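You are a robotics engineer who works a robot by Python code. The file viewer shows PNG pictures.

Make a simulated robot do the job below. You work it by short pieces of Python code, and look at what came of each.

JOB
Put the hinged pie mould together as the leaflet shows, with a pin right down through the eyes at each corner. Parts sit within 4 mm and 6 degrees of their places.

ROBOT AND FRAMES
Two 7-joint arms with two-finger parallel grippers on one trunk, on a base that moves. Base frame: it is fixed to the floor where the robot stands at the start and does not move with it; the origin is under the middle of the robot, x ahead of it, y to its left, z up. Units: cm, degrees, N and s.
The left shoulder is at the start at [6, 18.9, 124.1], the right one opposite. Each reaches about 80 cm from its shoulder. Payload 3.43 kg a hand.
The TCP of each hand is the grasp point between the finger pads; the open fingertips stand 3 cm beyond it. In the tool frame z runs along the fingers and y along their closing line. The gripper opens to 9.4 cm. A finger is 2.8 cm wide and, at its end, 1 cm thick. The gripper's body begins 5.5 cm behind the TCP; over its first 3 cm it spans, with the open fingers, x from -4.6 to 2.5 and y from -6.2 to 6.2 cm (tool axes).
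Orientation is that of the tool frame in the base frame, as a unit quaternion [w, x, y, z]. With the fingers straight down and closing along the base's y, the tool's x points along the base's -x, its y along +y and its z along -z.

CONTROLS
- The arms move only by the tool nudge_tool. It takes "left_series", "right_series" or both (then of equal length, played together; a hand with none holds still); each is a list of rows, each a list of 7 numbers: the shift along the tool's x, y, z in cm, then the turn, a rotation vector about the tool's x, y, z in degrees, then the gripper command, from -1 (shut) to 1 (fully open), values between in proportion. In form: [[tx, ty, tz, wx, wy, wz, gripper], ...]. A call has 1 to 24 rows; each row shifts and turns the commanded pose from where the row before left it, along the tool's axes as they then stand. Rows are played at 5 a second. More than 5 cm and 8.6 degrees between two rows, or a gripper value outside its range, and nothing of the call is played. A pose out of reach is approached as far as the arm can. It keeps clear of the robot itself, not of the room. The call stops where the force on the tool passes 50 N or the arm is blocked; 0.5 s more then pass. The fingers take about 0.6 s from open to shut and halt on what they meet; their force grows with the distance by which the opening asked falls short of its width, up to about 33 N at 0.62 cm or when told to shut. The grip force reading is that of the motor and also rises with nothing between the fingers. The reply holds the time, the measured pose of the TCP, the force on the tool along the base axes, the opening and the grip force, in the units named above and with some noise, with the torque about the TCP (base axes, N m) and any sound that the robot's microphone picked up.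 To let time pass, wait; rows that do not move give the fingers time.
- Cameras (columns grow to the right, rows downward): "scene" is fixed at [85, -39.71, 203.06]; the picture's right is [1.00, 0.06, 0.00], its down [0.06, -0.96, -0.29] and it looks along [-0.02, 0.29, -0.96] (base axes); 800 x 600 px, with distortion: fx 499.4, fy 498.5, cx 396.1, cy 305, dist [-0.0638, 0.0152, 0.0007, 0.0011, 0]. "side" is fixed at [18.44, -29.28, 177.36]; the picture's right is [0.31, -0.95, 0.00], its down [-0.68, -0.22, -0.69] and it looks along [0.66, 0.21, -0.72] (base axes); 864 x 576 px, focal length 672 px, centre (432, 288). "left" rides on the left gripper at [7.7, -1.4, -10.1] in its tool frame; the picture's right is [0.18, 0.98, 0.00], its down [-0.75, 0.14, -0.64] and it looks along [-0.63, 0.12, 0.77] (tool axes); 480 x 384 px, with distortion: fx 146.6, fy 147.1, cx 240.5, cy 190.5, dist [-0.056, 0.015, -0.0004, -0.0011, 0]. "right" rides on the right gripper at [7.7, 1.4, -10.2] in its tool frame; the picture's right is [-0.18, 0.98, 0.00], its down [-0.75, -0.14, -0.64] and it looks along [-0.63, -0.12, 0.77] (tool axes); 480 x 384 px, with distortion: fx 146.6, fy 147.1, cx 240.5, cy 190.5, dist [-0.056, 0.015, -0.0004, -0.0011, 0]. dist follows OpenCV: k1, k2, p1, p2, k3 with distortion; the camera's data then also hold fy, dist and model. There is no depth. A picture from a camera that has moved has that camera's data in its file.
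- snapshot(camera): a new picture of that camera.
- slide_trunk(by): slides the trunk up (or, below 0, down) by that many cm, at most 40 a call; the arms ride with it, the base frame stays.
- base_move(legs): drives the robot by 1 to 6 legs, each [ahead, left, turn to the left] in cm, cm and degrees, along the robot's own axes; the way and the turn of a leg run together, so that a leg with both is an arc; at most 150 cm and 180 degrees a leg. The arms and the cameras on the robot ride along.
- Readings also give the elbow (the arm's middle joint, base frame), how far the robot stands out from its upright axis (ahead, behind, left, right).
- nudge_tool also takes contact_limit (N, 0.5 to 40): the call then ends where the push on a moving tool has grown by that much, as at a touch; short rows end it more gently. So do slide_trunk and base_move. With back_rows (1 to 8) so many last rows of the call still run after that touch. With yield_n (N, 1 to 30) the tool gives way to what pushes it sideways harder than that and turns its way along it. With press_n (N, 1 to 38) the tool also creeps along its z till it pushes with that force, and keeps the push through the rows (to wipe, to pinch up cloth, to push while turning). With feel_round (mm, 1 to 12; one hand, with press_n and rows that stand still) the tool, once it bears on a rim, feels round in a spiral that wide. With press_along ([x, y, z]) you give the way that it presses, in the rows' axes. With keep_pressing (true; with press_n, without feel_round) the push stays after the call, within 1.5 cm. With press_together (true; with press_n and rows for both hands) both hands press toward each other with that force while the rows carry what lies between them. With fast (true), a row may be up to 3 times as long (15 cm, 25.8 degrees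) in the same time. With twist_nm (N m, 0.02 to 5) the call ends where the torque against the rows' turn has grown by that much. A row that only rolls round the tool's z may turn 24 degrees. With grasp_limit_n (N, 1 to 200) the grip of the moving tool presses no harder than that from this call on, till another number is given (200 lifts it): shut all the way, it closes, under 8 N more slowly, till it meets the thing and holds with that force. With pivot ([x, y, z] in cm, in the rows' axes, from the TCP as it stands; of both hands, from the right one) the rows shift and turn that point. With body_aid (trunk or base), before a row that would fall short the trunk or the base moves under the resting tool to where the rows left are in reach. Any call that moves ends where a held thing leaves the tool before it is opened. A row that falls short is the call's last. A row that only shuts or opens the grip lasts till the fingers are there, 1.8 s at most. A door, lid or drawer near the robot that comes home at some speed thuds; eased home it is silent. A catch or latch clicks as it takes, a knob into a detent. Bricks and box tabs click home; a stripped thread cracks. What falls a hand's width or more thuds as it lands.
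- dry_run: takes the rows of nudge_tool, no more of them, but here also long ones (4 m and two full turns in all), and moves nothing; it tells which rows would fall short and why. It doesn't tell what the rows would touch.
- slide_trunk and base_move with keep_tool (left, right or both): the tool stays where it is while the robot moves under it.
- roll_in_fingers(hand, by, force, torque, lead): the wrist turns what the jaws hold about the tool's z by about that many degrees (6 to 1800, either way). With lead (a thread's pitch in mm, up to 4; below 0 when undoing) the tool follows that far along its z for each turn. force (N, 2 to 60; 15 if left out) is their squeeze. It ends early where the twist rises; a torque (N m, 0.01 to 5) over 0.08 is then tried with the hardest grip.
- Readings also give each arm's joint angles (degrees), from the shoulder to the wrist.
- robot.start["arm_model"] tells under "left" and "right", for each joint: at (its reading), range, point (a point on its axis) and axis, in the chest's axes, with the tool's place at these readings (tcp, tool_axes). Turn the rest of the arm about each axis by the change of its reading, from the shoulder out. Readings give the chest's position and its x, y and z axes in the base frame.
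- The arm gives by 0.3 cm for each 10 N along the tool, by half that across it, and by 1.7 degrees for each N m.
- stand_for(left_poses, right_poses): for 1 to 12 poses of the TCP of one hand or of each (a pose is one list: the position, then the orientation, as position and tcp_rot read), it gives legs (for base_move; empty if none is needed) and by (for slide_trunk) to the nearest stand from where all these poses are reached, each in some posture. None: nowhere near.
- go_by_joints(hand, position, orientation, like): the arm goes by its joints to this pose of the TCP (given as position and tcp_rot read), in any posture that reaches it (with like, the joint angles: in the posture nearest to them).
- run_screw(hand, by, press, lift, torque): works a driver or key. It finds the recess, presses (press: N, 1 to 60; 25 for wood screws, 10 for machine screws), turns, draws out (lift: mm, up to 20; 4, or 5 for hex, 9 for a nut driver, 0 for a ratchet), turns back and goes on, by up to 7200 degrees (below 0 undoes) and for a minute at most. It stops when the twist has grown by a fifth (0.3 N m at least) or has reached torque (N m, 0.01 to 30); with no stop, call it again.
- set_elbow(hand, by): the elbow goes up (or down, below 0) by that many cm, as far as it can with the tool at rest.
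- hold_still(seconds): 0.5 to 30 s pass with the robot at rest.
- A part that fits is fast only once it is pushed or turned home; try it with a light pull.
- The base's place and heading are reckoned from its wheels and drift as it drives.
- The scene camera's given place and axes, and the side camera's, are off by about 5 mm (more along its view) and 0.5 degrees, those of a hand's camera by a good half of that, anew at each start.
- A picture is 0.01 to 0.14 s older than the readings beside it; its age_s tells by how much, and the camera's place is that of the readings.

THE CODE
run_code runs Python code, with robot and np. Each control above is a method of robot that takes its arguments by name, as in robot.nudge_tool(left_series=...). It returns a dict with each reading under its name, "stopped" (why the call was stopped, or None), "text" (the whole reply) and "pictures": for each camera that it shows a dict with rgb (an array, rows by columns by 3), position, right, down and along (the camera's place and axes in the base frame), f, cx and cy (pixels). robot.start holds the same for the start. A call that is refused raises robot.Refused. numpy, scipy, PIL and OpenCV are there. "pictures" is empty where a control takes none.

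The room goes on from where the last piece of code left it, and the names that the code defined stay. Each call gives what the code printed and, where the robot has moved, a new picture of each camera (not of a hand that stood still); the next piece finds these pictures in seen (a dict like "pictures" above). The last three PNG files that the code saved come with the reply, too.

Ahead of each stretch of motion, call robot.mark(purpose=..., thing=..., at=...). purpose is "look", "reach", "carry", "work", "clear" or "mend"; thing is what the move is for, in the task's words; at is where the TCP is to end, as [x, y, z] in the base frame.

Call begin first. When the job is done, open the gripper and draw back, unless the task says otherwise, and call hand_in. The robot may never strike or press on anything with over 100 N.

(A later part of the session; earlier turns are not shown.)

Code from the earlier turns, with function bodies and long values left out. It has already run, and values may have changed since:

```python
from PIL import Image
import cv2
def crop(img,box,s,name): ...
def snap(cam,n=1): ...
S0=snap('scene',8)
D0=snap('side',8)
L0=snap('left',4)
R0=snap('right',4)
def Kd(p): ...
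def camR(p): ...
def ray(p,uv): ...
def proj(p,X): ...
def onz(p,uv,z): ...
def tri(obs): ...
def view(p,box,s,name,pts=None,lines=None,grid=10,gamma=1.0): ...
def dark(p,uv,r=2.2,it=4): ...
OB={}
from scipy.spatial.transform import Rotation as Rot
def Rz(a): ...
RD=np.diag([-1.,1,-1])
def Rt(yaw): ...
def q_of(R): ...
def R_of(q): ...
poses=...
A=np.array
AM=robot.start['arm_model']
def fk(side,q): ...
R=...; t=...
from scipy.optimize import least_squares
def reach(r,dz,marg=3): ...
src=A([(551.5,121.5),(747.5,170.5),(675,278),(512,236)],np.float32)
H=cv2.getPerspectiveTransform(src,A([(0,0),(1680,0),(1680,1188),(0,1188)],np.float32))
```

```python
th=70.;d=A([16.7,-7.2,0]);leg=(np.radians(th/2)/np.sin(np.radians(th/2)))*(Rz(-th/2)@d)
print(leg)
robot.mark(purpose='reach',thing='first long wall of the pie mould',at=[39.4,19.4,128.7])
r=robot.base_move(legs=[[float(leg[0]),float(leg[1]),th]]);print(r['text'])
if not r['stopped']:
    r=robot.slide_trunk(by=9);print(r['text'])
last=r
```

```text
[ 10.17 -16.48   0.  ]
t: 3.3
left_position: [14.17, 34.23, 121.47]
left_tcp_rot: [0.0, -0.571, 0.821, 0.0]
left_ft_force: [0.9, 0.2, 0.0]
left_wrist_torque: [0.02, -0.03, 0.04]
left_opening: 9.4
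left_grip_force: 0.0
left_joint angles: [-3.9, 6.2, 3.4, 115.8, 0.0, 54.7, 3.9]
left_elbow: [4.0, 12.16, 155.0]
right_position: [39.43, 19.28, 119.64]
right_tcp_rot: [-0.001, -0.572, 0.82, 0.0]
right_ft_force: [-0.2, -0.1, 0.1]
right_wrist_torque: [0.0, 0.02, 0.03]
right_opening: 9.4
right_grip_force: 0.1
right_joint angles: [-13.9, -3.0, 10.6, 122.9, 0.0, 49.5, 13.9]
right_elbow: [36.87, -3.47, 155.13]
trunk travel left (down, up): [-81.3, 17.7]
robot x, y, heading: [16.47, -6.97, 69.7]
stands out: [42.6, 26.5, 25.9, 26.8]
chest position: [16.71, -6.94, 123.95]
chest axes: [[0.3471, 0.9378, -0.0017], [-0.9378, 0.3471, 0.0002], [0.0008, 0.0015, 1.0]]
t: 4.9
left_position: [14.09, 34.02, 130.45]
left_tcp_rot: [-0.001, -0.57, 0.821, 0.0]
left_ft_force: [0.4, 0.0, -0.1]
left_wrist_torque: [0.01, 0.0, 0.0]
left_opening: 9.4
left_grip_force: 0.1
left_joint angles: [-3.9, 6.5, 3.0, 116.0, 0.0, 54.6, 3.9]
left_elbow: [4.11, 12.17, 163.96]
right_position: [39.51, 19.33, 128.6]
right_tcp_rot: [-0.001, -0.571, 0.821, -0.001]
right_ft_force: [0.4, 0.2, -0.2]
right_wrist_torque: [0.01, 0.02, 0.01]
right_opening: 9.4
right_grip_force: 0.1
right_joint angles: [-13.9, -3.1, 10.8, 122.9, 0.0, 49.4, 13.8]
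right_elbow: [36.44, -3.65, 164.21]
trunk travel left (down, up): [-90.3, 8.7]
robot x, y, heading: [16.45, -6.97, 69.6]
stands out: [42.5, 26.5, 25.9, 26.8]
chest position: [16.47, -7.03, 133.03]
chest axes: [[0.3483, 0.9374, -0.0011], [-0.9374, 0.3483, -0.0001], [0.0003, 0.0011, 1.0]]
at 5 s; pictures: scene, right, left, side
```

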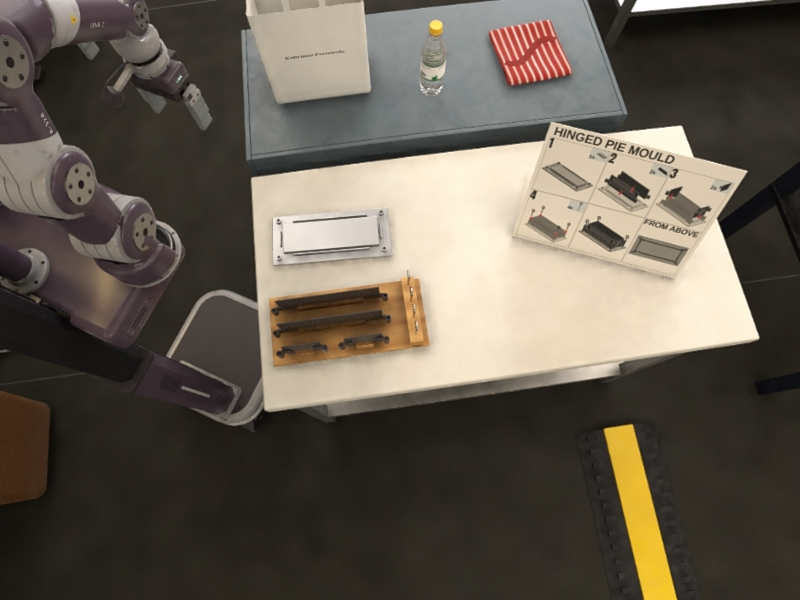

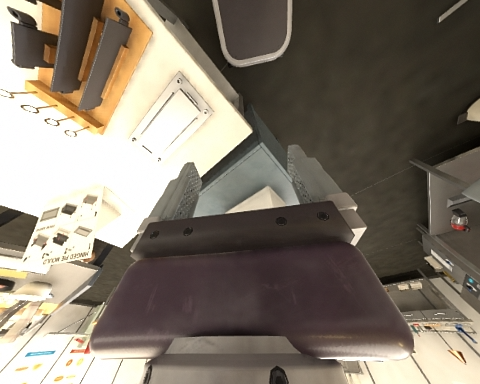

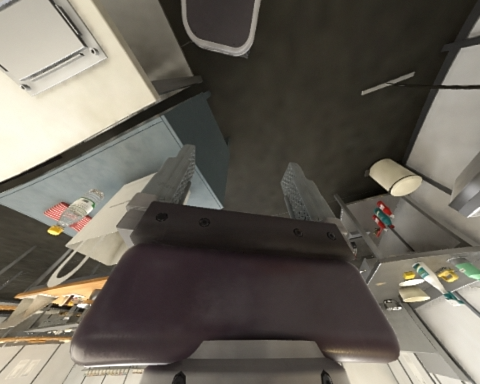

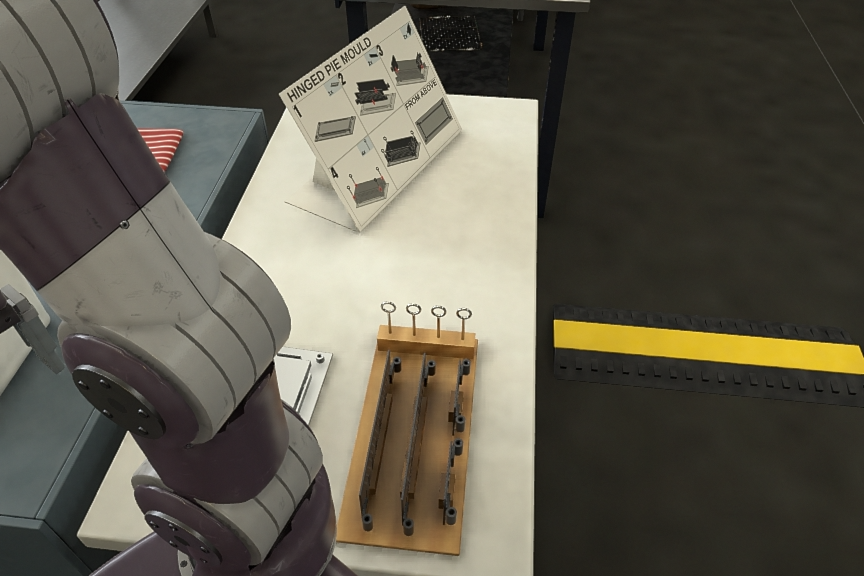

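```python
def hs(n=4):
    acc=None;pos=[];ax=[]
    for i in range(n):
        r=robot.snapshot(camera='right');p=r['pictures']['right']
        acc=p['rgb'].astype(float) if acc is None else acc+p['rgb'];pos.append(p['position']);ax.append(camR(p))
    p=dict(p);p['rgbf']=acc/n;p['rgb']=np.clip(acc/n+.5,0,255).astype(np.uint8)
    p['position']=np.mean(pos,0);p['right'],p['down'],p['along']=np.mean(ax,0);p['sd']=np.std(pos,0)
    p['tcp']=A(last['right_position']);p['R']=R_of(last['right_tcp_rot']);p['open']=last['right_opening'];p['keys']=list(r.keys())
    return p
H={}
H[0]=hs();print(H[0]['sd'],H[0]['keys'])
def yaw_of(R): return np.degrees(np.arctan2(-R[1,0],-R[0,0]))
def g_of(w): return w/9.4*2-1
GR=[1.0]
def cur(): return A(last['right_position'],float),R_of(last['right_tcp_rot'])
def plan(pts,Rend=None,grip=None,step=3.5,rstep=7.8,blend=4.,rot_span=(0,1),grip_span=(0,1),turn=None,n=None,start=None,ease=.3):
    p0,R0_=start if start is not None else cur()
    W=[p0]+[A(p,float) for p in pts];C=[W[0]]
    for i in range(1,len(W)-1):
        a=W[i-1]-W[i];b=W[i+1]-W[i];la=np.linalg.norm(a);lb=np.linalg.norm(b)
        bl=blend[i-1] if np.ndim(blend) else blend
        pa=W[i]+a/la*min(bl,la*(.95 if i==1 else .5));pb=W[i]+b/lb*min(bl,lb*(.95 if i==len(W)-2 else .5))
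        for t in np.linspace(0,1,12): C.append((1-t)**2*pa+2*t*(1-t)*W[i]+t*t*pb)
    C.append(W[-1]);C=A(C);s=np.r_[0,np.cumsum(np.linalg.norm(np.diff(C,axis=0),axis=1))];Lh=max(s[-1],1e-6)
    if Rend is None: Rend=R0_
    dy=(yaw_of(Rend)-yaw_of(R0_)+180)%360-180
    if turn is not None: dy+=360*round((turn-dy)/360)
    rest=Rot.from_matrix((Rz(dy)@R0_).T@Rend).as_rotvec()
    g0=GR[0];g1=g0 if grip is None else grip
    u=np.linspace(0,1,801);fr=np.clip((u-rot_span[0])/(rot_span[1]-rot_span[0]),0,1)
    cost=np.r_[0,np.cumsum(np.maximum(np.diff(u)*Lh/step,np.diff(fr)*abs(dy)/rstep))]
    def prof(N):
        w=np.ones(N)
        if N>=6 and ease: w[0]=.45;w[1]=.8;w[-1]=.35;w[-2]=.7
        elif N>=3 and ease: w[0]=.7;w[-1]=.5
        return w
    N=n or 1
    while prof(N).sum()<cost[-1]: N+=1
    w=prof(N);us=np.interp(np.cumsum(w)/w.sum()*cost[-1],cost,u)
    rows=[];pp,Rp=p0,R0_
    for uu in us:
        p=A([np.interp(uu*Lh,s,C[:,k]) for k in range(3)]);f=np.interp(uu,u,fr)
        R=Rz(dy*f)@R0_@Rot.from_rotvec(rest*f).as_matrix()
        g=g0+(g1-g0)*np.clip((uu-grip_span[0])/(grip_span[1]-grip_span[0]),0,1)
        rows.append([float(x) for x in np.r_[Rp.T@(p-pp),Rot.from_matrix(Rp.T@R).as_rotvec(degrees=True),np.clip(g,-1,1)]]);pp,Rp=p,R
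    return rows
def tilt_of(R): return np.degrees(R[:2,2])
def rep(r):
    R=R_of(r['right_tcp_rot'])
    print('t',r['t'],'pos',r['right_position'],'yaw %.2f'%yaw_of(R),'tilt',tilt_of(R),'F',r['right_ft_force'],'T',r['right_wrist_torque'],'open',r['right_opening'],'gf',r['right_grip_force'],'stopped',r['stopped'])
    print('   q',r['right_joint angles'],'chest',r['chest position'],r['robot x, y, heading'])
    known=('t:','left_','right_position','right_tcp_rot','right_ft_force:','right_wrist_torque:','right_opening','right_grip_force','right_joint','right_elbow','trunk travel','robot x','stands out','chest ')
    for l in r['text'].split('\n'):
        if not l.startswith(known): print('   >>',l)
def run(rows,**kw):
    global last
    r=robot.nudge_tool(right_series=rows,**kw);last=r;GR[0]=rows[-1][6];rep(r);return r
rows=plan([(57,5.5,107)],Rt(25),grip=g_of(4.0))
print(len(rows),robot.dry_run(right_series=rows)['text'])
robot.mark(purpose='reach',thing='first long wall',at=[67.1,-5.4,95])
run(rows)
H[1]=hs()
view(H[1],(0,0,480,240),3.5,'a.png',grid=20)
view(H[0],(0,0,240,180),6,'b.png')
```

```text
[0. 0. 0.] ['stopped', 'text', 'taken', 'pictures']
11 every row is in reach
t 8.4 pos [56.96, 5.51, 107.21] yaw 24.96 tilt [0.11 0.02] F [0.5, 0.0, 0.2] T [-0.02, 0.03, -0.01] open 3.88 gf 0.1 stopped None
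   q [36.2, 18.0, 36.3, 122.9, 2.4, 2.7, 6.2] chest [16.68, -7.08, 132.95] [16.45, -6.97, 69.6]
   >> right joints allow a turn about the tool's z of: [320.0, -340.0]
at 8 s; pictures: scene, right, side, a.png, b.png
```

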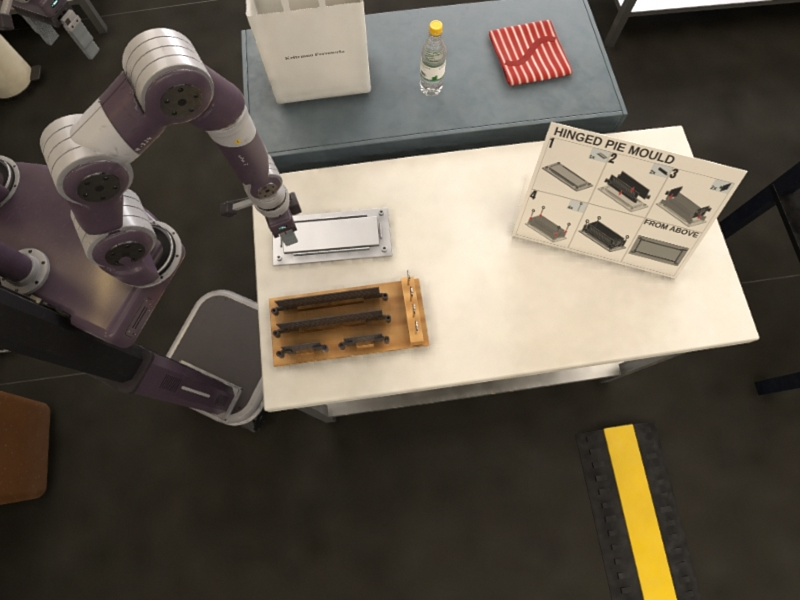

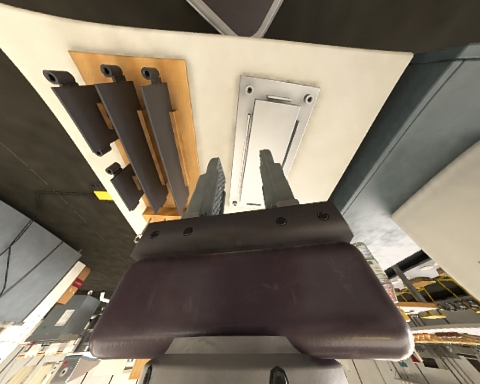

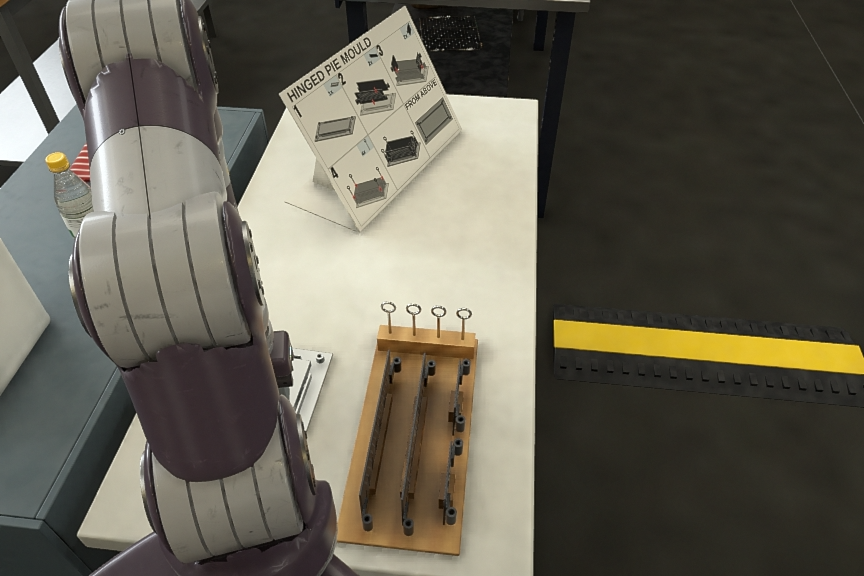

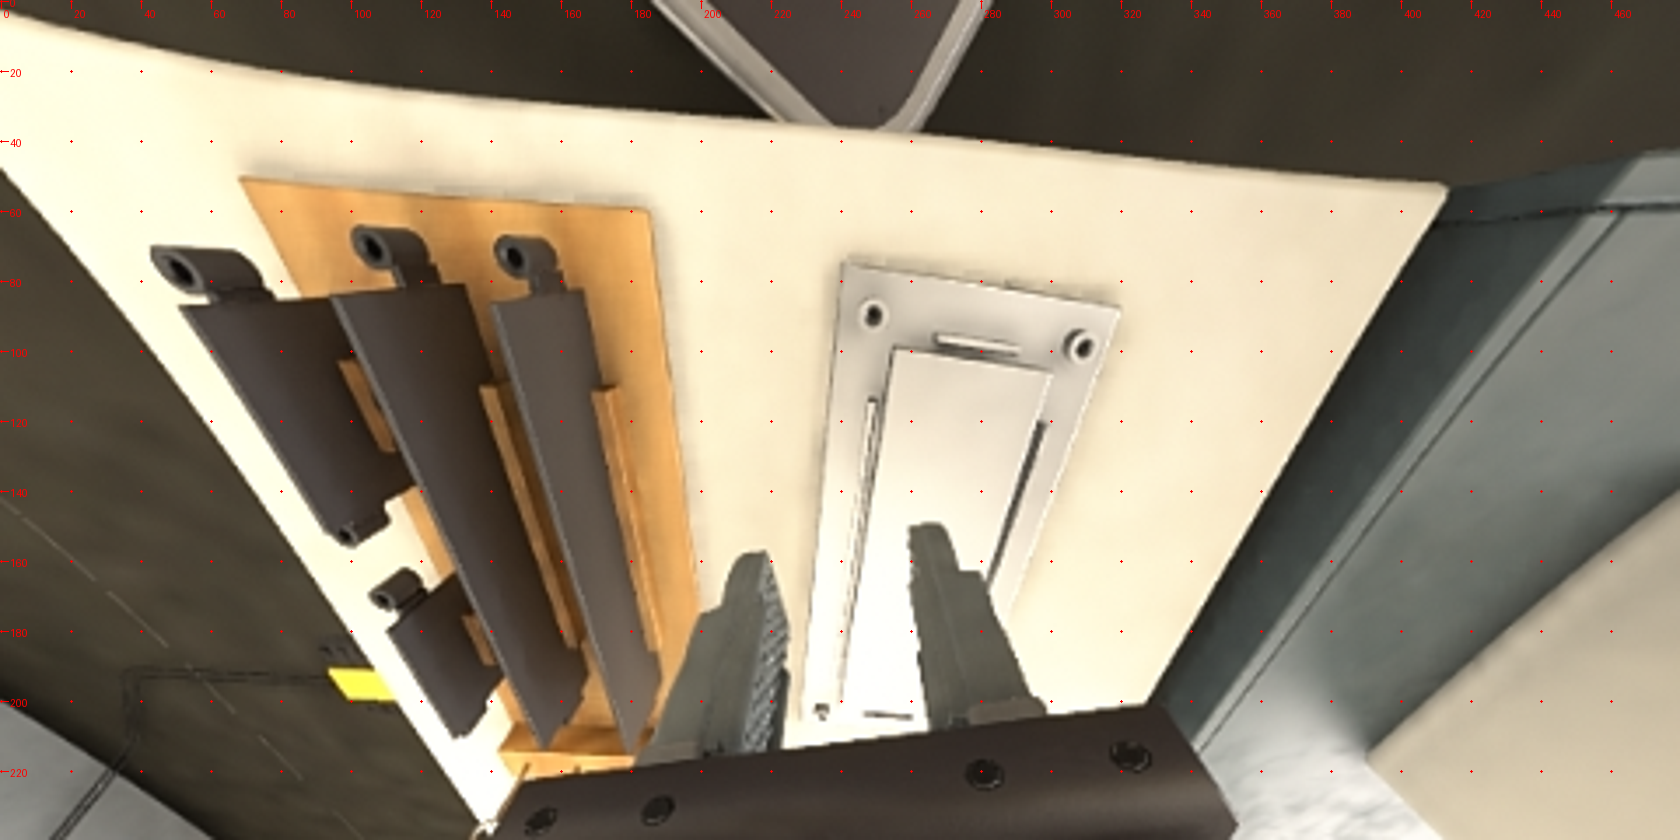

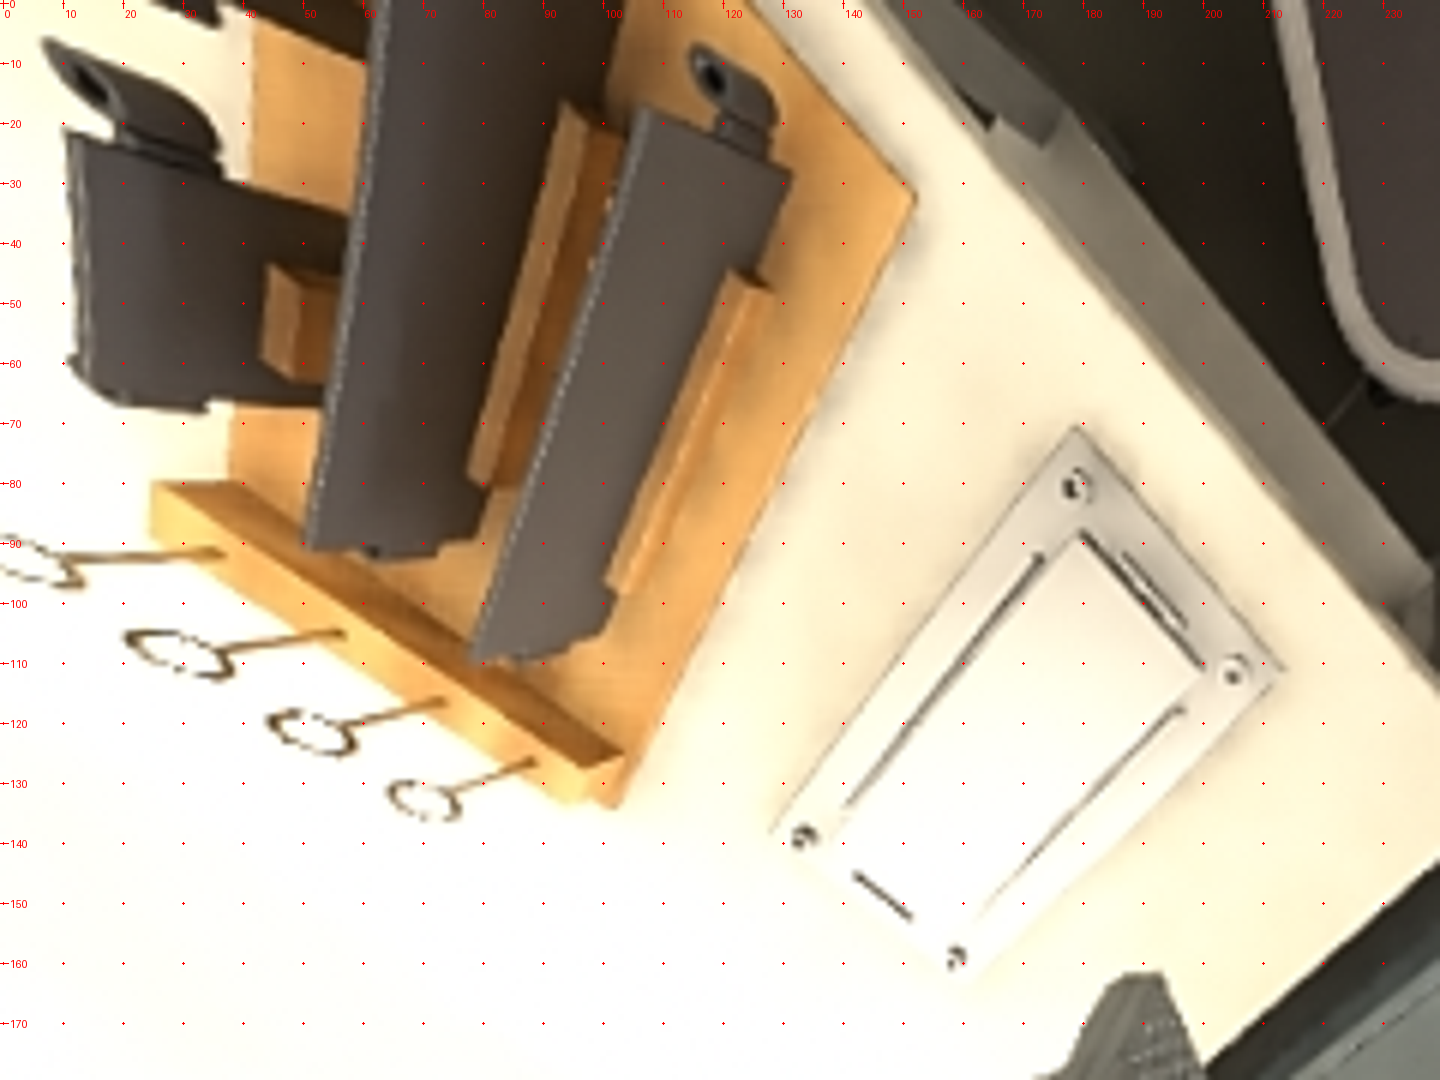

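```python
view(H[1],(230,66,330,146),14,'a.png')
view(H[1],(35,45,195,125),10,'b.png',gamma=.7)
view(H[1],(85,140,275,230),8,'c.png',gamma=.8)
print(robot.snapshot(camera='right')['text'])
```

```text
taken
at 8 s; pictures: a.png, b.png, c.png
```

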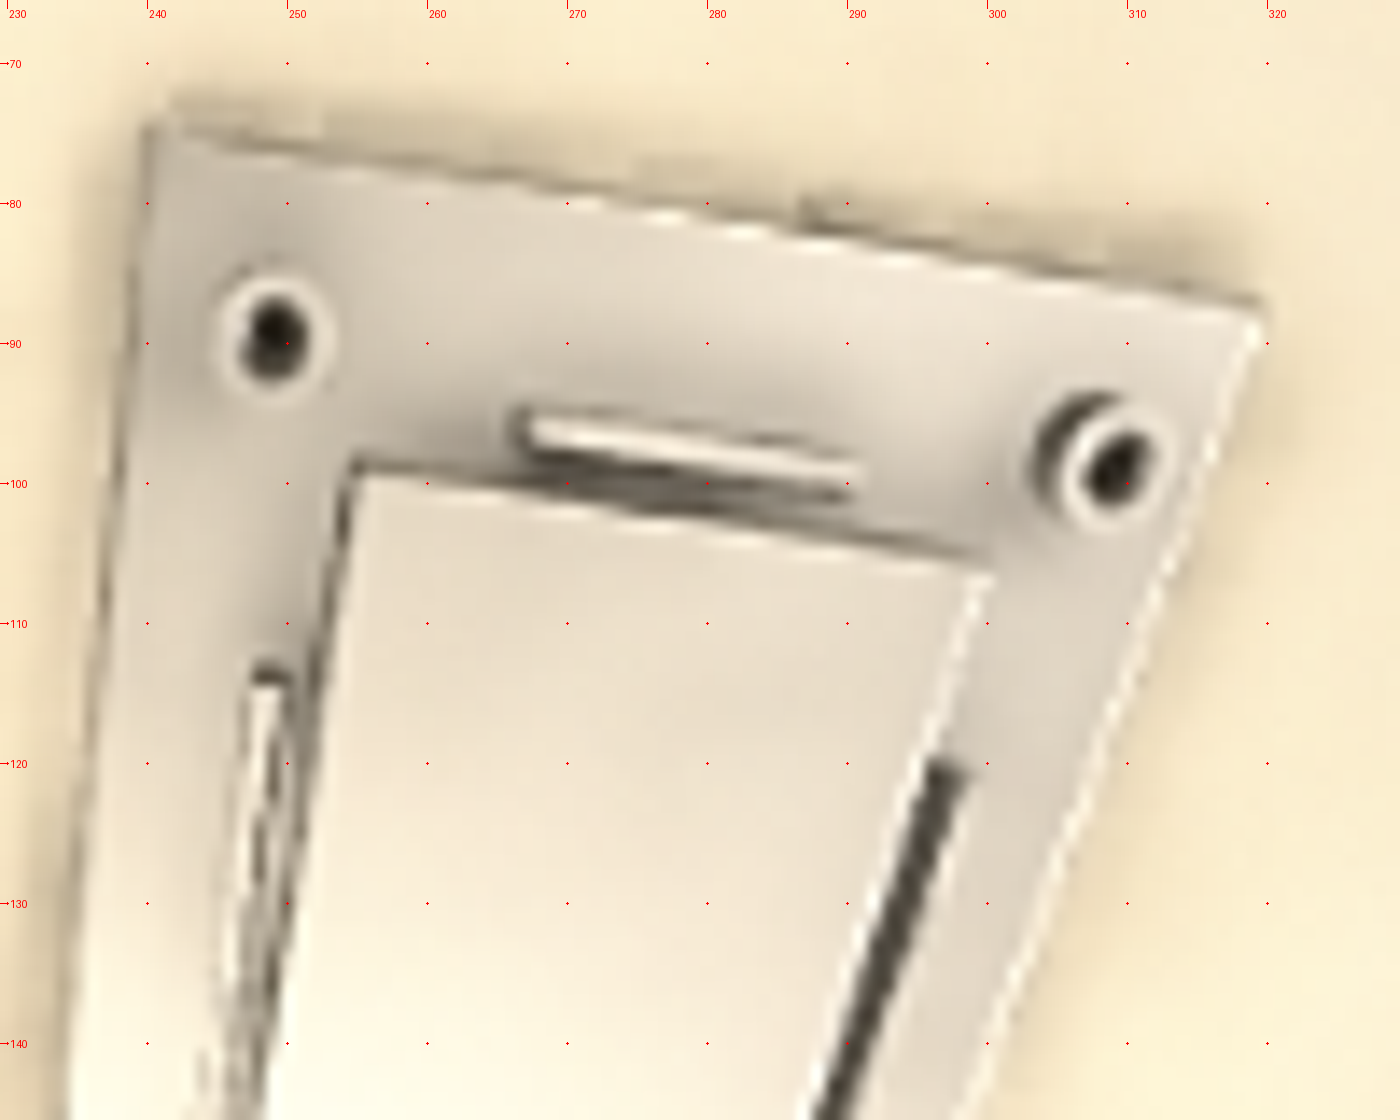

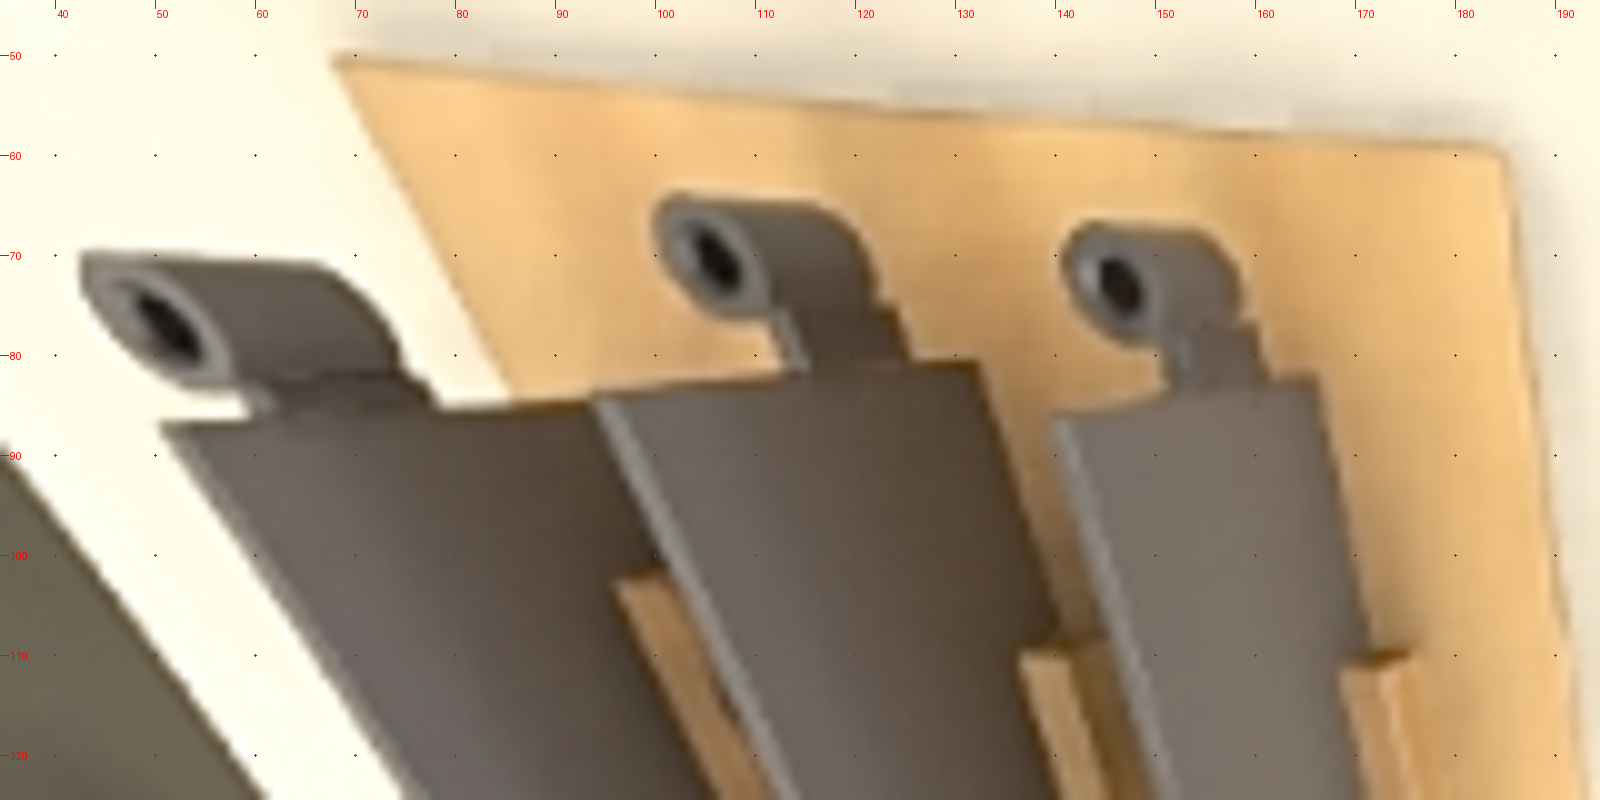

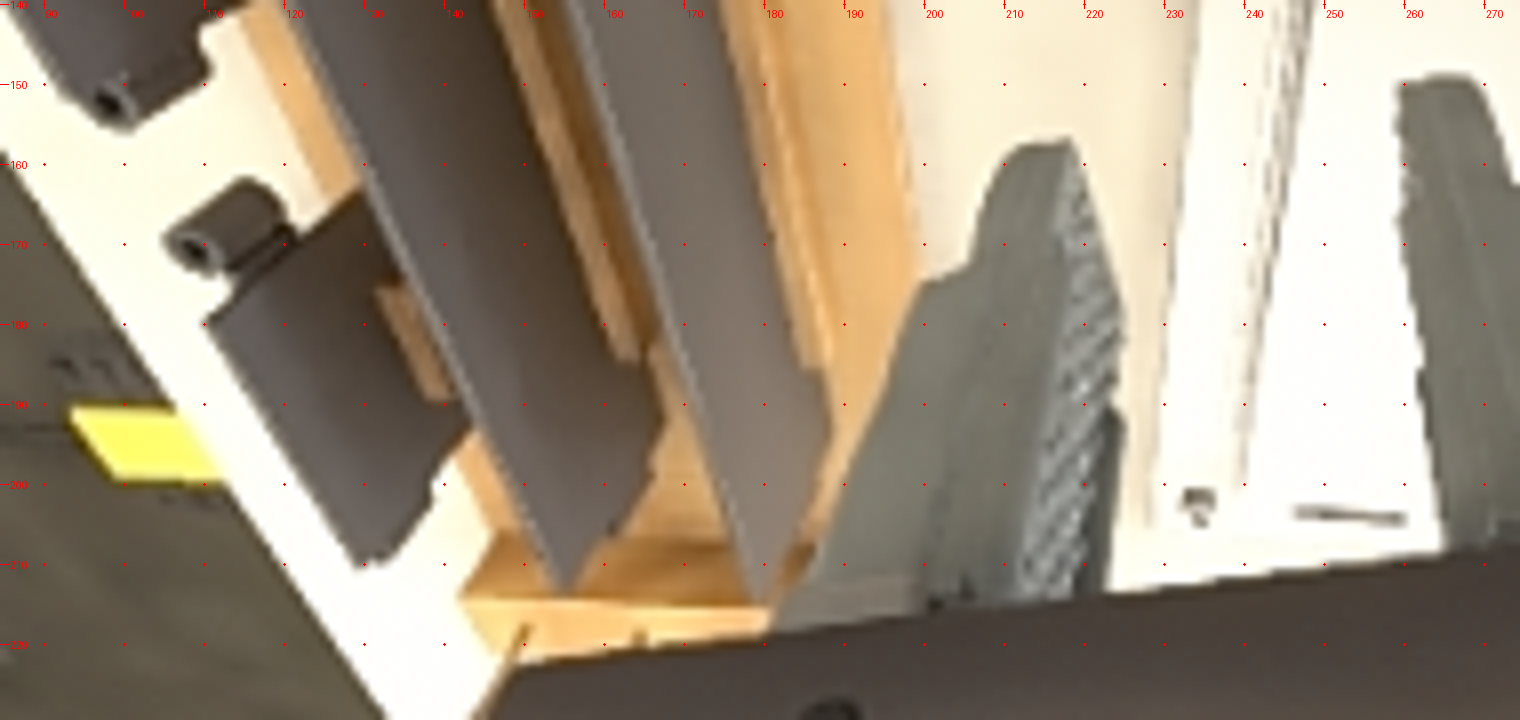

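```python
PR={}  # name:(prior,sd)
def par(**k):
    for n,v in k.items(): PR[n]=v; V.setdefault(n,v[0])
V={}
par(B_x=(65.3,3),B_y=(12.6,3),B_a=(8.5,5),B_z=(87.2,3),EX=(13.15,1),EY=(5.1,1),hb=(1.2,1),FX=(11.9,1),FY=(3.9,1),hf=(1,1),PX=(14.9,1),PY=(6.7,1))
par(K_x=(53.3,3),K_y=(-13.1,3),K_a=(11.2,5),K_z=(87.3,3),KW=(8.55,1),KL=(37,2),WL=(12,1),SL=(4.2,1),WH=(8,1),EO=(.9,.5),SO=(.9,.5),ZE=(3.6,1),ZS=(6.1,1),WT=(.1,.03))
for n,(x,y) in dict(L1=(67.1,-5.4),L2=(68.1,-10.8),S1=(62.4,-17.6),S2=(76.1,-14.9)).items():
    par(**{n+'_x':(x,3),n+'_y':(y,3),n+'_a':(11.2,5),n+'_l':(0,2)})
par(pinx=(34,2),pin0=(0,1),pind=(4,1),pinz=(3.3,1),ringz=(10,2),tipx=(.8,.4),tipz=(3,.1),tipy=(0,.1))
for c in 'SD': par(**{c+'c%d'%i:(0,[.5,.5,.9,.5,.5,.5][i]) for i in range(6)})
par(**{'Hc%d'%i:(0,[.3,.3,.4,.3,.3,.3][i]) for i in range(6)})
par(dr_x=(0,.5),dr_y=(0,.5),dr_a=(0,1))
def rz(a):
    a=np.radians(a);c,s=np.cos(a),np.sin(a);return A([[c,-s,0],[s,c,0],[0,0,1]])
def rx(a):
    a=np.radians(a);c,s=np.cos(a),np.sin(a);return A([[1,0,0],[0,c,-s],[0,s,c]])
def ry(a):
    a=np.radians(a);c,s=np.cos(a),np.sin(a);return A([[c,0,s],[0,1,0],[-s,0,c]])
def rv(w): return cv2.Rodrigues(np.radians(A(w,float)))[0]
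PIC={'S':S0,'D':D0}
def addpic(k,p):
    PIC[k]=p
    if k[0]=='H': par(**{k+'n%d'%i:(0,[.03,.03,.03,.08,.08,.08][i]) for i in range(6)})
addpic('H0',H[0]);addpic('H1',H[1])
def cam(k,v=None,p=None):
    v=v or V;p=dict(p if p is not None else PIC[k]);c=k[0];e=A([v[c+'c%d'%i] for i in range(6)])
    if c=='H' and k+'n0' in v: e=e+A([v[k+'n%d'%i] for i in range(6)])
    R=camR(p).T;pos=p['position']+R@e[:3];R=R@rv(e[3:])
    if c!='H':
        o=A([16.5,-7,0]);Q=rz(v['dr_a']);pos=Q@(pos-o)+o+A([v['dr_x'],v['dr_y'],0]);R=Q@R
    p['position']=pos;p['right'],p['down'],p['along']=R.T;return p
def frame(o,v=None,k=None):
    v=v or V
    if o[0] in 'BK': return A([v[o+'_x'],v[o+'_y'],v[o[0]+'_z']]),rz(v[o+'_a'])
    if o[-1]=='h':  # in hand: axes = tool turned back upright
        p=PIC[k];Rh=p['R']@RD
        return p['tcp']+Rh@A([v[o+'_x'],v[o+'_y'],v[o+'_z']]),Rh@rz(v[o+'_a'])@rx(v[o+'_l'])@ry(v[o+'_p'])
    return A([v[o+'_x'],v[o+'_y'],v['B_z'] if 'p' in o else v['K_z']]),rz(v[o+'_a'])@rx(v[o+'_l'])
def local(o,f,v,k=None):
    n=f[0];a=f[1] if len(f)>1 else 0;b=f[2] if len(f)>2 else 0
    if o[0]=='B': return {'boss':(a*v['EX'],b*v['EY'],v['hb']),'floor':(a*v['FX'],b*v['FY'],v['hf']),'plate':(a*v['PX'],b*v['PY'],0)}[n]
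    if o[0]=='K': return {'c':(a*v['KL'],b*v['KW'],0),'pin':(v['pinx'],v['pin0']+(2.5-a)*v['pind'],v['pinz']),'ring':(v['pinx'],v['pin0']+(2.5-a)*v['pind'],v['ringz'])}[n]
    if o[0]=='L': return {'top':(a*v['WL'],b*v['WT'],v['WH']),'bot':(a*v['WL'],b*v['WT'],0),'eye':(a*v['EX'],-v['EO'],v['ZE'])}[n]
    if o[0]=='S': return {'top':(a*v['SL'],b*v['WT'],v['WH']),'bot':(a*v['SL'],b*v['WT'],0),'eye':(a*v['EY'],-v['SO'],v['ZS'])}[n]
def pt(o,f,v=None,k=None):
    v=v or V
    if o=='T': p=PIC[k];return p['tcp']+p['R']@A([v['tipx'],f[1]*(p['open']/2+v['tipy']),v['tipz']])
    t,R=frame(o,v,k);return t+R@A(local(o,f,v),float)
OBS=[]
def ob(k,o,f,uv,s=.4): OBS.append((k,o,f,A(uv,float),s))
mp={'bFL':('B',('boss',1,1)),'bFR':('B',('boss',1,-1))}
for w in ['L1','L2','S1','S2']: mp[w+'f']=(w,('eye',1));mp[w+'n']=(w,('eye',-1))
for k,(a,b) in OB.items(): ob('S',*mp[k],a,.3 if k!='S2f' else .6);ob('D',*mp[k],b,.3)
ob('S','B',('boss',-1,1),dark(S0,(277.8,219.7),1.6),.25);ob('S','B',('boss',-1,-1),dark(S0,(278.3,256.6),1.6),.25)
for o,f,a,b in [('L1',('top',1),(378.3,286.8),(388.4,349.3)),('L2',('top',1),(381.3,309.3),(424.2,352.2)),('L1',('top',-1),(274.3,300.7),(359.5,494.5)),('L2',('top',-1),(275.5,323.8),(401.5,499.3)),('K',('c',0,1),(268.6,297.8),(333.7,539)),('K',('c',0,-1),(273.2,365.8),(459.3,553.3)),('K',('c',1,-1),(428.8,344.5),(477.3,338.7)),('B',('plate',1,-1),(391.8,255),(332,352.6)),('B',('plate',1,1),(387,207.3),(255.2,342.5)),('B',('floor',1,-1),(378.6,243.7),(310,360)),('K',('pin',1),(407.8,284.5),(389.7,332.5)),('K',('pin',4),(415.3,333),(462,338.5)),('K',('ring',1),(408,274.5),(387.8,306.5)),('K',('ring',4),(416.2,325.5),(463.6,313))]:
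    ob('S',o,f,a,.5);ob('D',o,f,b,.5)
for o,f,a in [('B',('floor',-1,-1),(283.2,251.7)),('B',('floor',-1,1),(282.4,223.2)),('B',('floor',1,1),(376.6,215.5)),('B',('plate',-1,1),(272.2,216.5)),('B',('plate',-1,-1),(272.3,264.3)),('K',('c',1,1),(418.3,277.8))]: ob('S',o,f,a,.5)
for o,f,a in [('S2',('top',-1),(454.5,407.3)),('S2',('bot',-1),(452.6,435)),('S1',('top',1),(450.8,440.7)),('S1',('bot',-1),(443.4,524.3)),('S2',('top',1),(459.5,360)),('L2',('bot',-1),(402.3,525)),('K',('pin',2),(413.8,334.5)),('K',('pin',3),(438,336.5)),('K',('ring',2),(413,308.8)),('K',('ring',3),(438.2,310.9))]: ob('D',o,f,a,.5)
for o,f,a,s in [('B',('boss',-1,-1),(249.2,89.6),.25),('B',('boss',-1,1),(309.2,99),.25),('B',('boss',1,-1),(234.5,204.2),.5),('B',('floor',-1,-1),(255,99.2),.4),('B',('floor',-1,1),(300.6,106),.5),('B',('plate',-1,-1),(240.1,74.6),.5),('B',('plate',-1,1),(319.9,87.6),.5),
 ('K',('c',0,-1),(67.6,50.2),.6),('K',('c',0,1),(185,59.4),.5),('L1',('eye',-1),(145.9,73),.3),('L2',('eye',-1),(105.6,70),.3),('S1',('eye',-1),(50.3,76.5),.4),('S1',('eye',1),(98,152.5),.4),('S2',('eye',-1),(108.6,171),.4),
 ('L1',('top',-1),(140,86),.5),('L2',('top',-1),(94,84),.5),('S1',('top',-1,-1),(50,86.8),.6),('L1',('bot',-1,1),(166,82),.5),('L2',('bot',-1,1),(132.2,80.4),.5),('L1',('top',1),(179,215.3),.8),('L2',('top',1),(155,214),.8),('S2',('top',-1,-1),(109.8,179.7),.6),('S2',('top',1,-1),(129.2,210.5),.6),('K',('pin',4),(150.3,218),.6),('K',('pin',3),(164.6,218.6),.6),
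 ('T',('t',-1),(218.2,156.8),.5),('T',('t',1),(259.2,150),.5)]: ob('H1',o,f,a,s)
for o,f,a,s in [('B',('boss',-1,-1),(178,80.8),.4),('B',('boss',-1,1),(204.8,111.8),.4),('B',('boss',1,-1),(132.6,139.7),.5),('B',('boss',1,1),(158.2,160),.5),('B',('plate',-1,-1),(178.8,70.4),.5),('B',('plate',-1,1),(213.6,111.2),.5),('K',('c',0,1),(152.2,32.2),.5),('K',('c',1,1),(101.6,134.3),.7),('L1',('eye',-1),(117.7,11.7),.5),('S2',('eye',-1),(13.5,12.7),1),('L1',('top',-1),(106,16.8),.7),('L1',('bot',-1,1),(131.5,28.6),.5),('L1',('top',1),(78,109.4),.6),('L2',('top',1),(51,90.7),.6),('K',('pin',1),(88.2,126.5),.6),('K',('pin',2),(73.3,116.4),.6),('K',('pin',3),(56.2,105),.6),('K',('pin',4),(36,91.6),.7),('K',('ring',1),(70.2,133),.6),('K',('ring',2),(51.5,121.3),.6),('K',('ring',3),(29.4,108.3),.6),('T',('t',-1),(193,161.3),.5),('T',('t',1),(287.6,145.3),.5)]: ob('H0',o,f,a,s)
EXTRA=[]
def resid(v,obs):
    out=[];by={}
    for i,o in enumerate(obs): by.setdefault(o[0],[]).append(i)
    out=np.zeros((len(obs),2))
    for k,ix in by.items():
        c=cam(k,v);X=A([pt(obs[i][1],obs[i][2],v,k) for i in ix])
        out[ix]=proj(c,X)-A([obs[i][3] for i in ix])
    return out
SD={}
def solve(names=None,obs=None,show=1.8,extra=None):
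    names=names or list(PR);obs=obs if obs is not None else OBS;sg=A([o[4] for o in obs])[:,None]
    extra=EXTRA if extra is None else extra
    p0=A([PR[n][0] for n in names]);ps=A([PR[n][1] for n in names])
    def f(x):
        v=dict(V);v.update(zip(names,x));return np.r_[(resid(v,obs)/sg).ravel(),(x-p0)/ps,[e(v) for e in extra]]
    s=least_squares(f,[V[n] for n in names],loss='soft_l1',f_scale=2,max_nfev=30)
    V.update(zip(names,s.x));SD.update(zip(names,np.sqrt(np.diag(np.linalg.inv(s.jac.T@s.jac)))))
    r=resid(V,obs);print('rms',np.sqrt(((r/sg)**2).mean()))
    for o,e in zip(obs,r):
        if np.abs(e).max()/o[4]>show: print('  ',o[:3],e)
def pv(*pre): print('  '.join('%s=%.2f(%.2f)'%(n,V[n],SD.get(n,0)) for n in V if (any(n.startswith(p) for p in pre) if pre else not(n[0]=='H' and 'n' in n))))
solve();pv()
for k in (0,1): print(H[k]['R'].T@(H[k]['position']-H[k]['tcp']),(camR(H[k])@H[k]['R']).round(4).tolist())
```

```text
rms 0.4675041755385282
B_x=63.76(0.19)  B_y=12.37(0.11)  B_a=7.99(0.22)  B_z=88.54(0.29)  EX=13.10(0.06)  EY=5.08(0.03)  hb=1.11(0.09)  FX=11.91(0.07)  FY=3.93(0.04)  hf=1.23(0.12)  PX=14.86(0.08)  PY=6.67(0.05)  K_x=51.87(0.15)  K_y=-13.24(0.10)  K_a=11.07(0.23)  K_z=88.75(0.28)  KW=8.45(0.05)  KL=36.65(0.19)  WL=11.87(0.06)  SL=4.20(0.04)  WH=7.62(0.08)  EO=0.92(0.03)  SO=0.94(0.04)  ZE=3.61(0.06)  ZS=6.02(0.07)  WT=0.09(0.03)  L1_x=65.49(0.19)  L1_y=-5.54(0.11)  L1_a=11.12(0.24)  L1_l=0.78(0.51)  L2_x=66.52(0.19)  L2_y=-10.92(0.12)  L2_a=11.12(0.24)  L2_l=0.73(0.50)  S1_x=60.75(0.18)  S1_y=-17.61(0.13)  S1_a=11.43(0.33)  S1_l=0.76(0.64)  S2_x=74.39(0.23)  S2_y=-14.94(0.15)  S2_a=11.20(0.35)  S2_l=0.54(0.66)  pinx=33.69(0.17)  pin0=-0.02(0.06)  pind=3.98(0.03)  pinz=3.27(0.09)  ringz=9.59(0.10)  tipx=1.27(0.16)  tipz=3.02(0.10)  tipy=0.09(0.05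)  Sc0=-0.44(0.44)  Sc1=0.14(0.41)  Sc2=-0.42(0.48)  Sc3=0.42(0.20)  Sc4=-0.44(0.20)  Sc5=-0.08(0.29)  Dc0=-0.28(0.36)  Dc1=-0.09(0.36)  Dc2=0.58(0.43)  Dc3=-0.42(0.17)  Dc4=0.01(0.25)  Dc5=-0.15(0.24)  Hc0=-0.02(0.07)  Hc1=0.28(0.16)  Hc2=-0.04(0.21)  Hc3=-0.08(0.13)  Hc4=-0.03(0.18)  Hc5=-0.25(0.15)  dr_x=-0.32(0.39)  dr_y=0.12(0.38)  dr_a=-0.46(0.35)
[  7.79   1.37 -10.16] [[-0.183, 0.9831, -0.0021], [-0.7535, -0.1416, -0.642], [-0.6314, -0.1159, 0.7667]]
[  7.75   1.52 -10.17] [[-0.1837, 0.983, -0.0015], [-0.7544, -0.1419, -0.6409], [-0.6301, -0.1166, 0.7677]]
at 8 s; pictures: none, as the robot has not moved
```

```python
pp=last['pictures']['right'];print(pp['position'],H[1]['position'],seen['right']['position']);print(camR(pp).round(4).tolist(),camR(H[1]).round(4).tolist())
LOG=[robot.start,last]
def run(rows,**kw):
    global last
    r=robot.nudge_tool(right_series=rows,**kw);last=r;GR[0]=rows[-1][6];rep(r);LOG.append(r);return r
t,R=frame('L1');top=t+R@A([0,0,V['WH']]);print(top)
rows=plan([top+A([-1.0,.6,7.2]),top+R@A([0,0,4.6])],Rt(V['L1_a']),grip=g_of(3.2),blend=2.5,step=3)
print(len(rows));run(rows)
H[2]=hs();addpic('H2',H[2])
def circ(c,r,n=16): a=np.linspace(0,2*np.pi,n+1);return A(c)+np.c_[r*np.cos(a),r*np.sin(a),0*a]
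def rect(x0,x1,y0,y1,z): return A([(x0,y0,z),(x1,y0,z),(x1,y1,z),(x0,y1,z),(x0,y0,z)])
def wire(o,k=None,v=None,col=(0,255,0)):
    v=v or V;t,R=frame(o,v,k);Ls=[]
    if o[0]=='B':
        Ls=[rect(-v['FX'],v['FX'],-v['FY'],v['FY'],v['hf']),rect(-v['PX'],v['PX'],-v['PY'],v['PY'],0)]+[circ(local(o,('boss',a,b),v),.68) for a in(-1,1) for b in(-1,1)]
    elif o[0] in 'LS':
        l=v['WL'] if o[0]=='L' else v['SL'];w=v['WT']
        Ls=[rect(-l,l,-w,w,v['WH']),rect(-l,l,-w,w,0)]+[A([(a*l,0,0),(a*l,0,v['WH'])]) for a in(-1,1)]+[circ(local(o,('eye',a),v),.68) for a in(-1,1)]
    else: Ls=[rect(0,v['KL'],-v['KW'],v['KW'],0)]+[A([local(o,('pin',i),v),local(o,('ring',i),v)]) for i in (1,2,3,4)]
    return [(t+A(L)@R.T,col) for L in Ls]
def show(k,objs,box,s,name,**kw): return view(cam(k),box,s,name,lines=sum([wire(o,k) for o in objs],[]),**kw)
show('H2',['B','K','L1','L2','S1','S2'],(0,0,480,240),3.5,'a.png',grid=20)
view(H[2],(100,0,300,110),8,'b.png',gamma=.7)
view(H[2],(290,0,480,190),7,'c.png')
for r in LOG:
    p=r['pictures']['right'];R=R_of(r['right_tcp_rot']);print(R.T@(p['position']-A(r['right_position'])),(camR(p)@R).round(4).tolist())
print(last['pictures']['right']['position'],H[2]['position'])
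```

```text
Traceback (most recent call last):
  File "code11", line 2, in <module>
    pp=last['pictures']['right'];print(pp['position'],H[1]['position'],seen['right']['position']);print(camR(pp).round(4).tolist(),camR(H[1]).round(4).tolist())
       ~~~~~~~~~~~~~~~~^^^^^^^^^
KeyError: 'right'
at 8 s; pictures: none, as the robot has not moved
```

```python
print(H[1]['position'],seen['right']['position'])
LOG=[robot.start,last]
def run(rows,**kw):
    global last
    r=robot.nudge_tool(right_series=rows,**kw);last=r;GR[0]=rows[-1][6];rep(r);LOG.append(r);return r
def circ(c,r,n=16): a=np.linspace(0,2*np.pi,n+1);return A(c)+np.c_[r*np.cos(a),r*np.sin(a),0*a]
def rect(x0,x1,y0,y1,z): return A([(x0,y0,z),(x1,y0,z),(x1,y1,z),(x0,y1,z),(x0,y0,z)])
def wire(o,k=None,v=None,col=(0,255,0)):
    v=v or V;t,R=frame(o,v,k);Ls=[]
    if o[0]=='B':
        Ls=[rect(-v['FX'],v['FX'],-v['FY'],v['FY'],v['hf']),rect(-v['PX'],v['PX'],-v['PY'],v['PY'],0)]+[circ(local(o,('boss',a,b),v),.68) for a in(-1,1) for b in(-1,1)]
    elif o[0] in 'LS':
        l=v['WL'] if o[0]=='L' else v['SL'];w=v['WT']
        Ls=[rect(-l,l,-w,w,v['WH']),rect(-l,l,-w,w,0)]+[A([(a*l,0,0),(a*l,0,v['WH'])]) for a in(-1,1)]+[circ(local(o,('eye',a),v),.68) for a in(-1,1)]
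    else: Ls=[rect(0,v['KL'],-v['KW'],v['KW'],0)]+[A([local(o,('pin',i),v),local(o,('ring',i),v)]) for i in (1,2,3,4)]
    return [(t+A(L)@R.T,col) for L in Ls]
def show(k,objs,box,s,name,**kw): return view(cam(k),box,s,name,lines=sum([wire(o,k) for o in objs],[]),**kw)
t,R=frame('L1');top=t+R@A([0,0,V['WH']]);print(top)
rows=plan([top+A([-1.0,.6,7.2]),top+R@A([0,0,4.6])],Rt(V['L1_a']),grip=g_of(3.2),blend=2.5,step=3)
robot.mark(purpose='reach',thing='first long wall',at=[float(x) for x in top])
print(len(rows));run(rows)
H[2]=hs();addpic('H2',H[2])
show('H2',['B','K','L1','L2','S1','S2'],(0,0,480,240),3.5,'a.png',grid=20)
view(H[2],(100,0,300,110),8,'b.png',gamma=.7)
view(H[2],(290,0,480,190),7,'c.png')
for k in (0,1,2): print(H[k]['R'].T@(H[k]['position']-H[k]['tcp']),(camR(H[k])@H[k]['R']).round(4).tolist())
```

```text
[ 49.27   3.61 117.36] [ 49.27   3.61 117.36]
[65.51 -5.64 96.37]
8
t 10.6 pos [65.66, -5.63, 100.83] yaw 11.36 tilt [-0.11 -0.01] F [0.9, -0.5, -0.4] T [0.05, 0.0, 0.05] open 3.31 gf 0.1 stopped None
   q [65.0, 31.1, 40.8, 105.0, 1.8, 3.1, -8.5] chest [16.57, -7.13, 133.05] [16.45, -6.97, 69.6]
   >> right joints allow a turn about the tool's z of: [340.0, -330.0]
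[  7.79   1.37 -10.16] [[-0.183, 0.9831, -0.0021], [-0.7535, -0.1416, -0.642], [-0.6314, -0.1159, 0.7667]]
[  7.75   1.52 -10.17] [[-0.1837, 0.983, -0.0015], [-0.7544, -0.1419, -0.6409], [-0.6301, -0.1166, 0.7677]]
[  7.7    1.23 -10.2 ] [[-0.1833, 0.9831, -0.0019], [-0.7543, -0.1418, -0.641], [-0.6304, -0.116, 0.7675]]
at 11 s; pictures: scene, right, side, a.png, b.png, c.png
```

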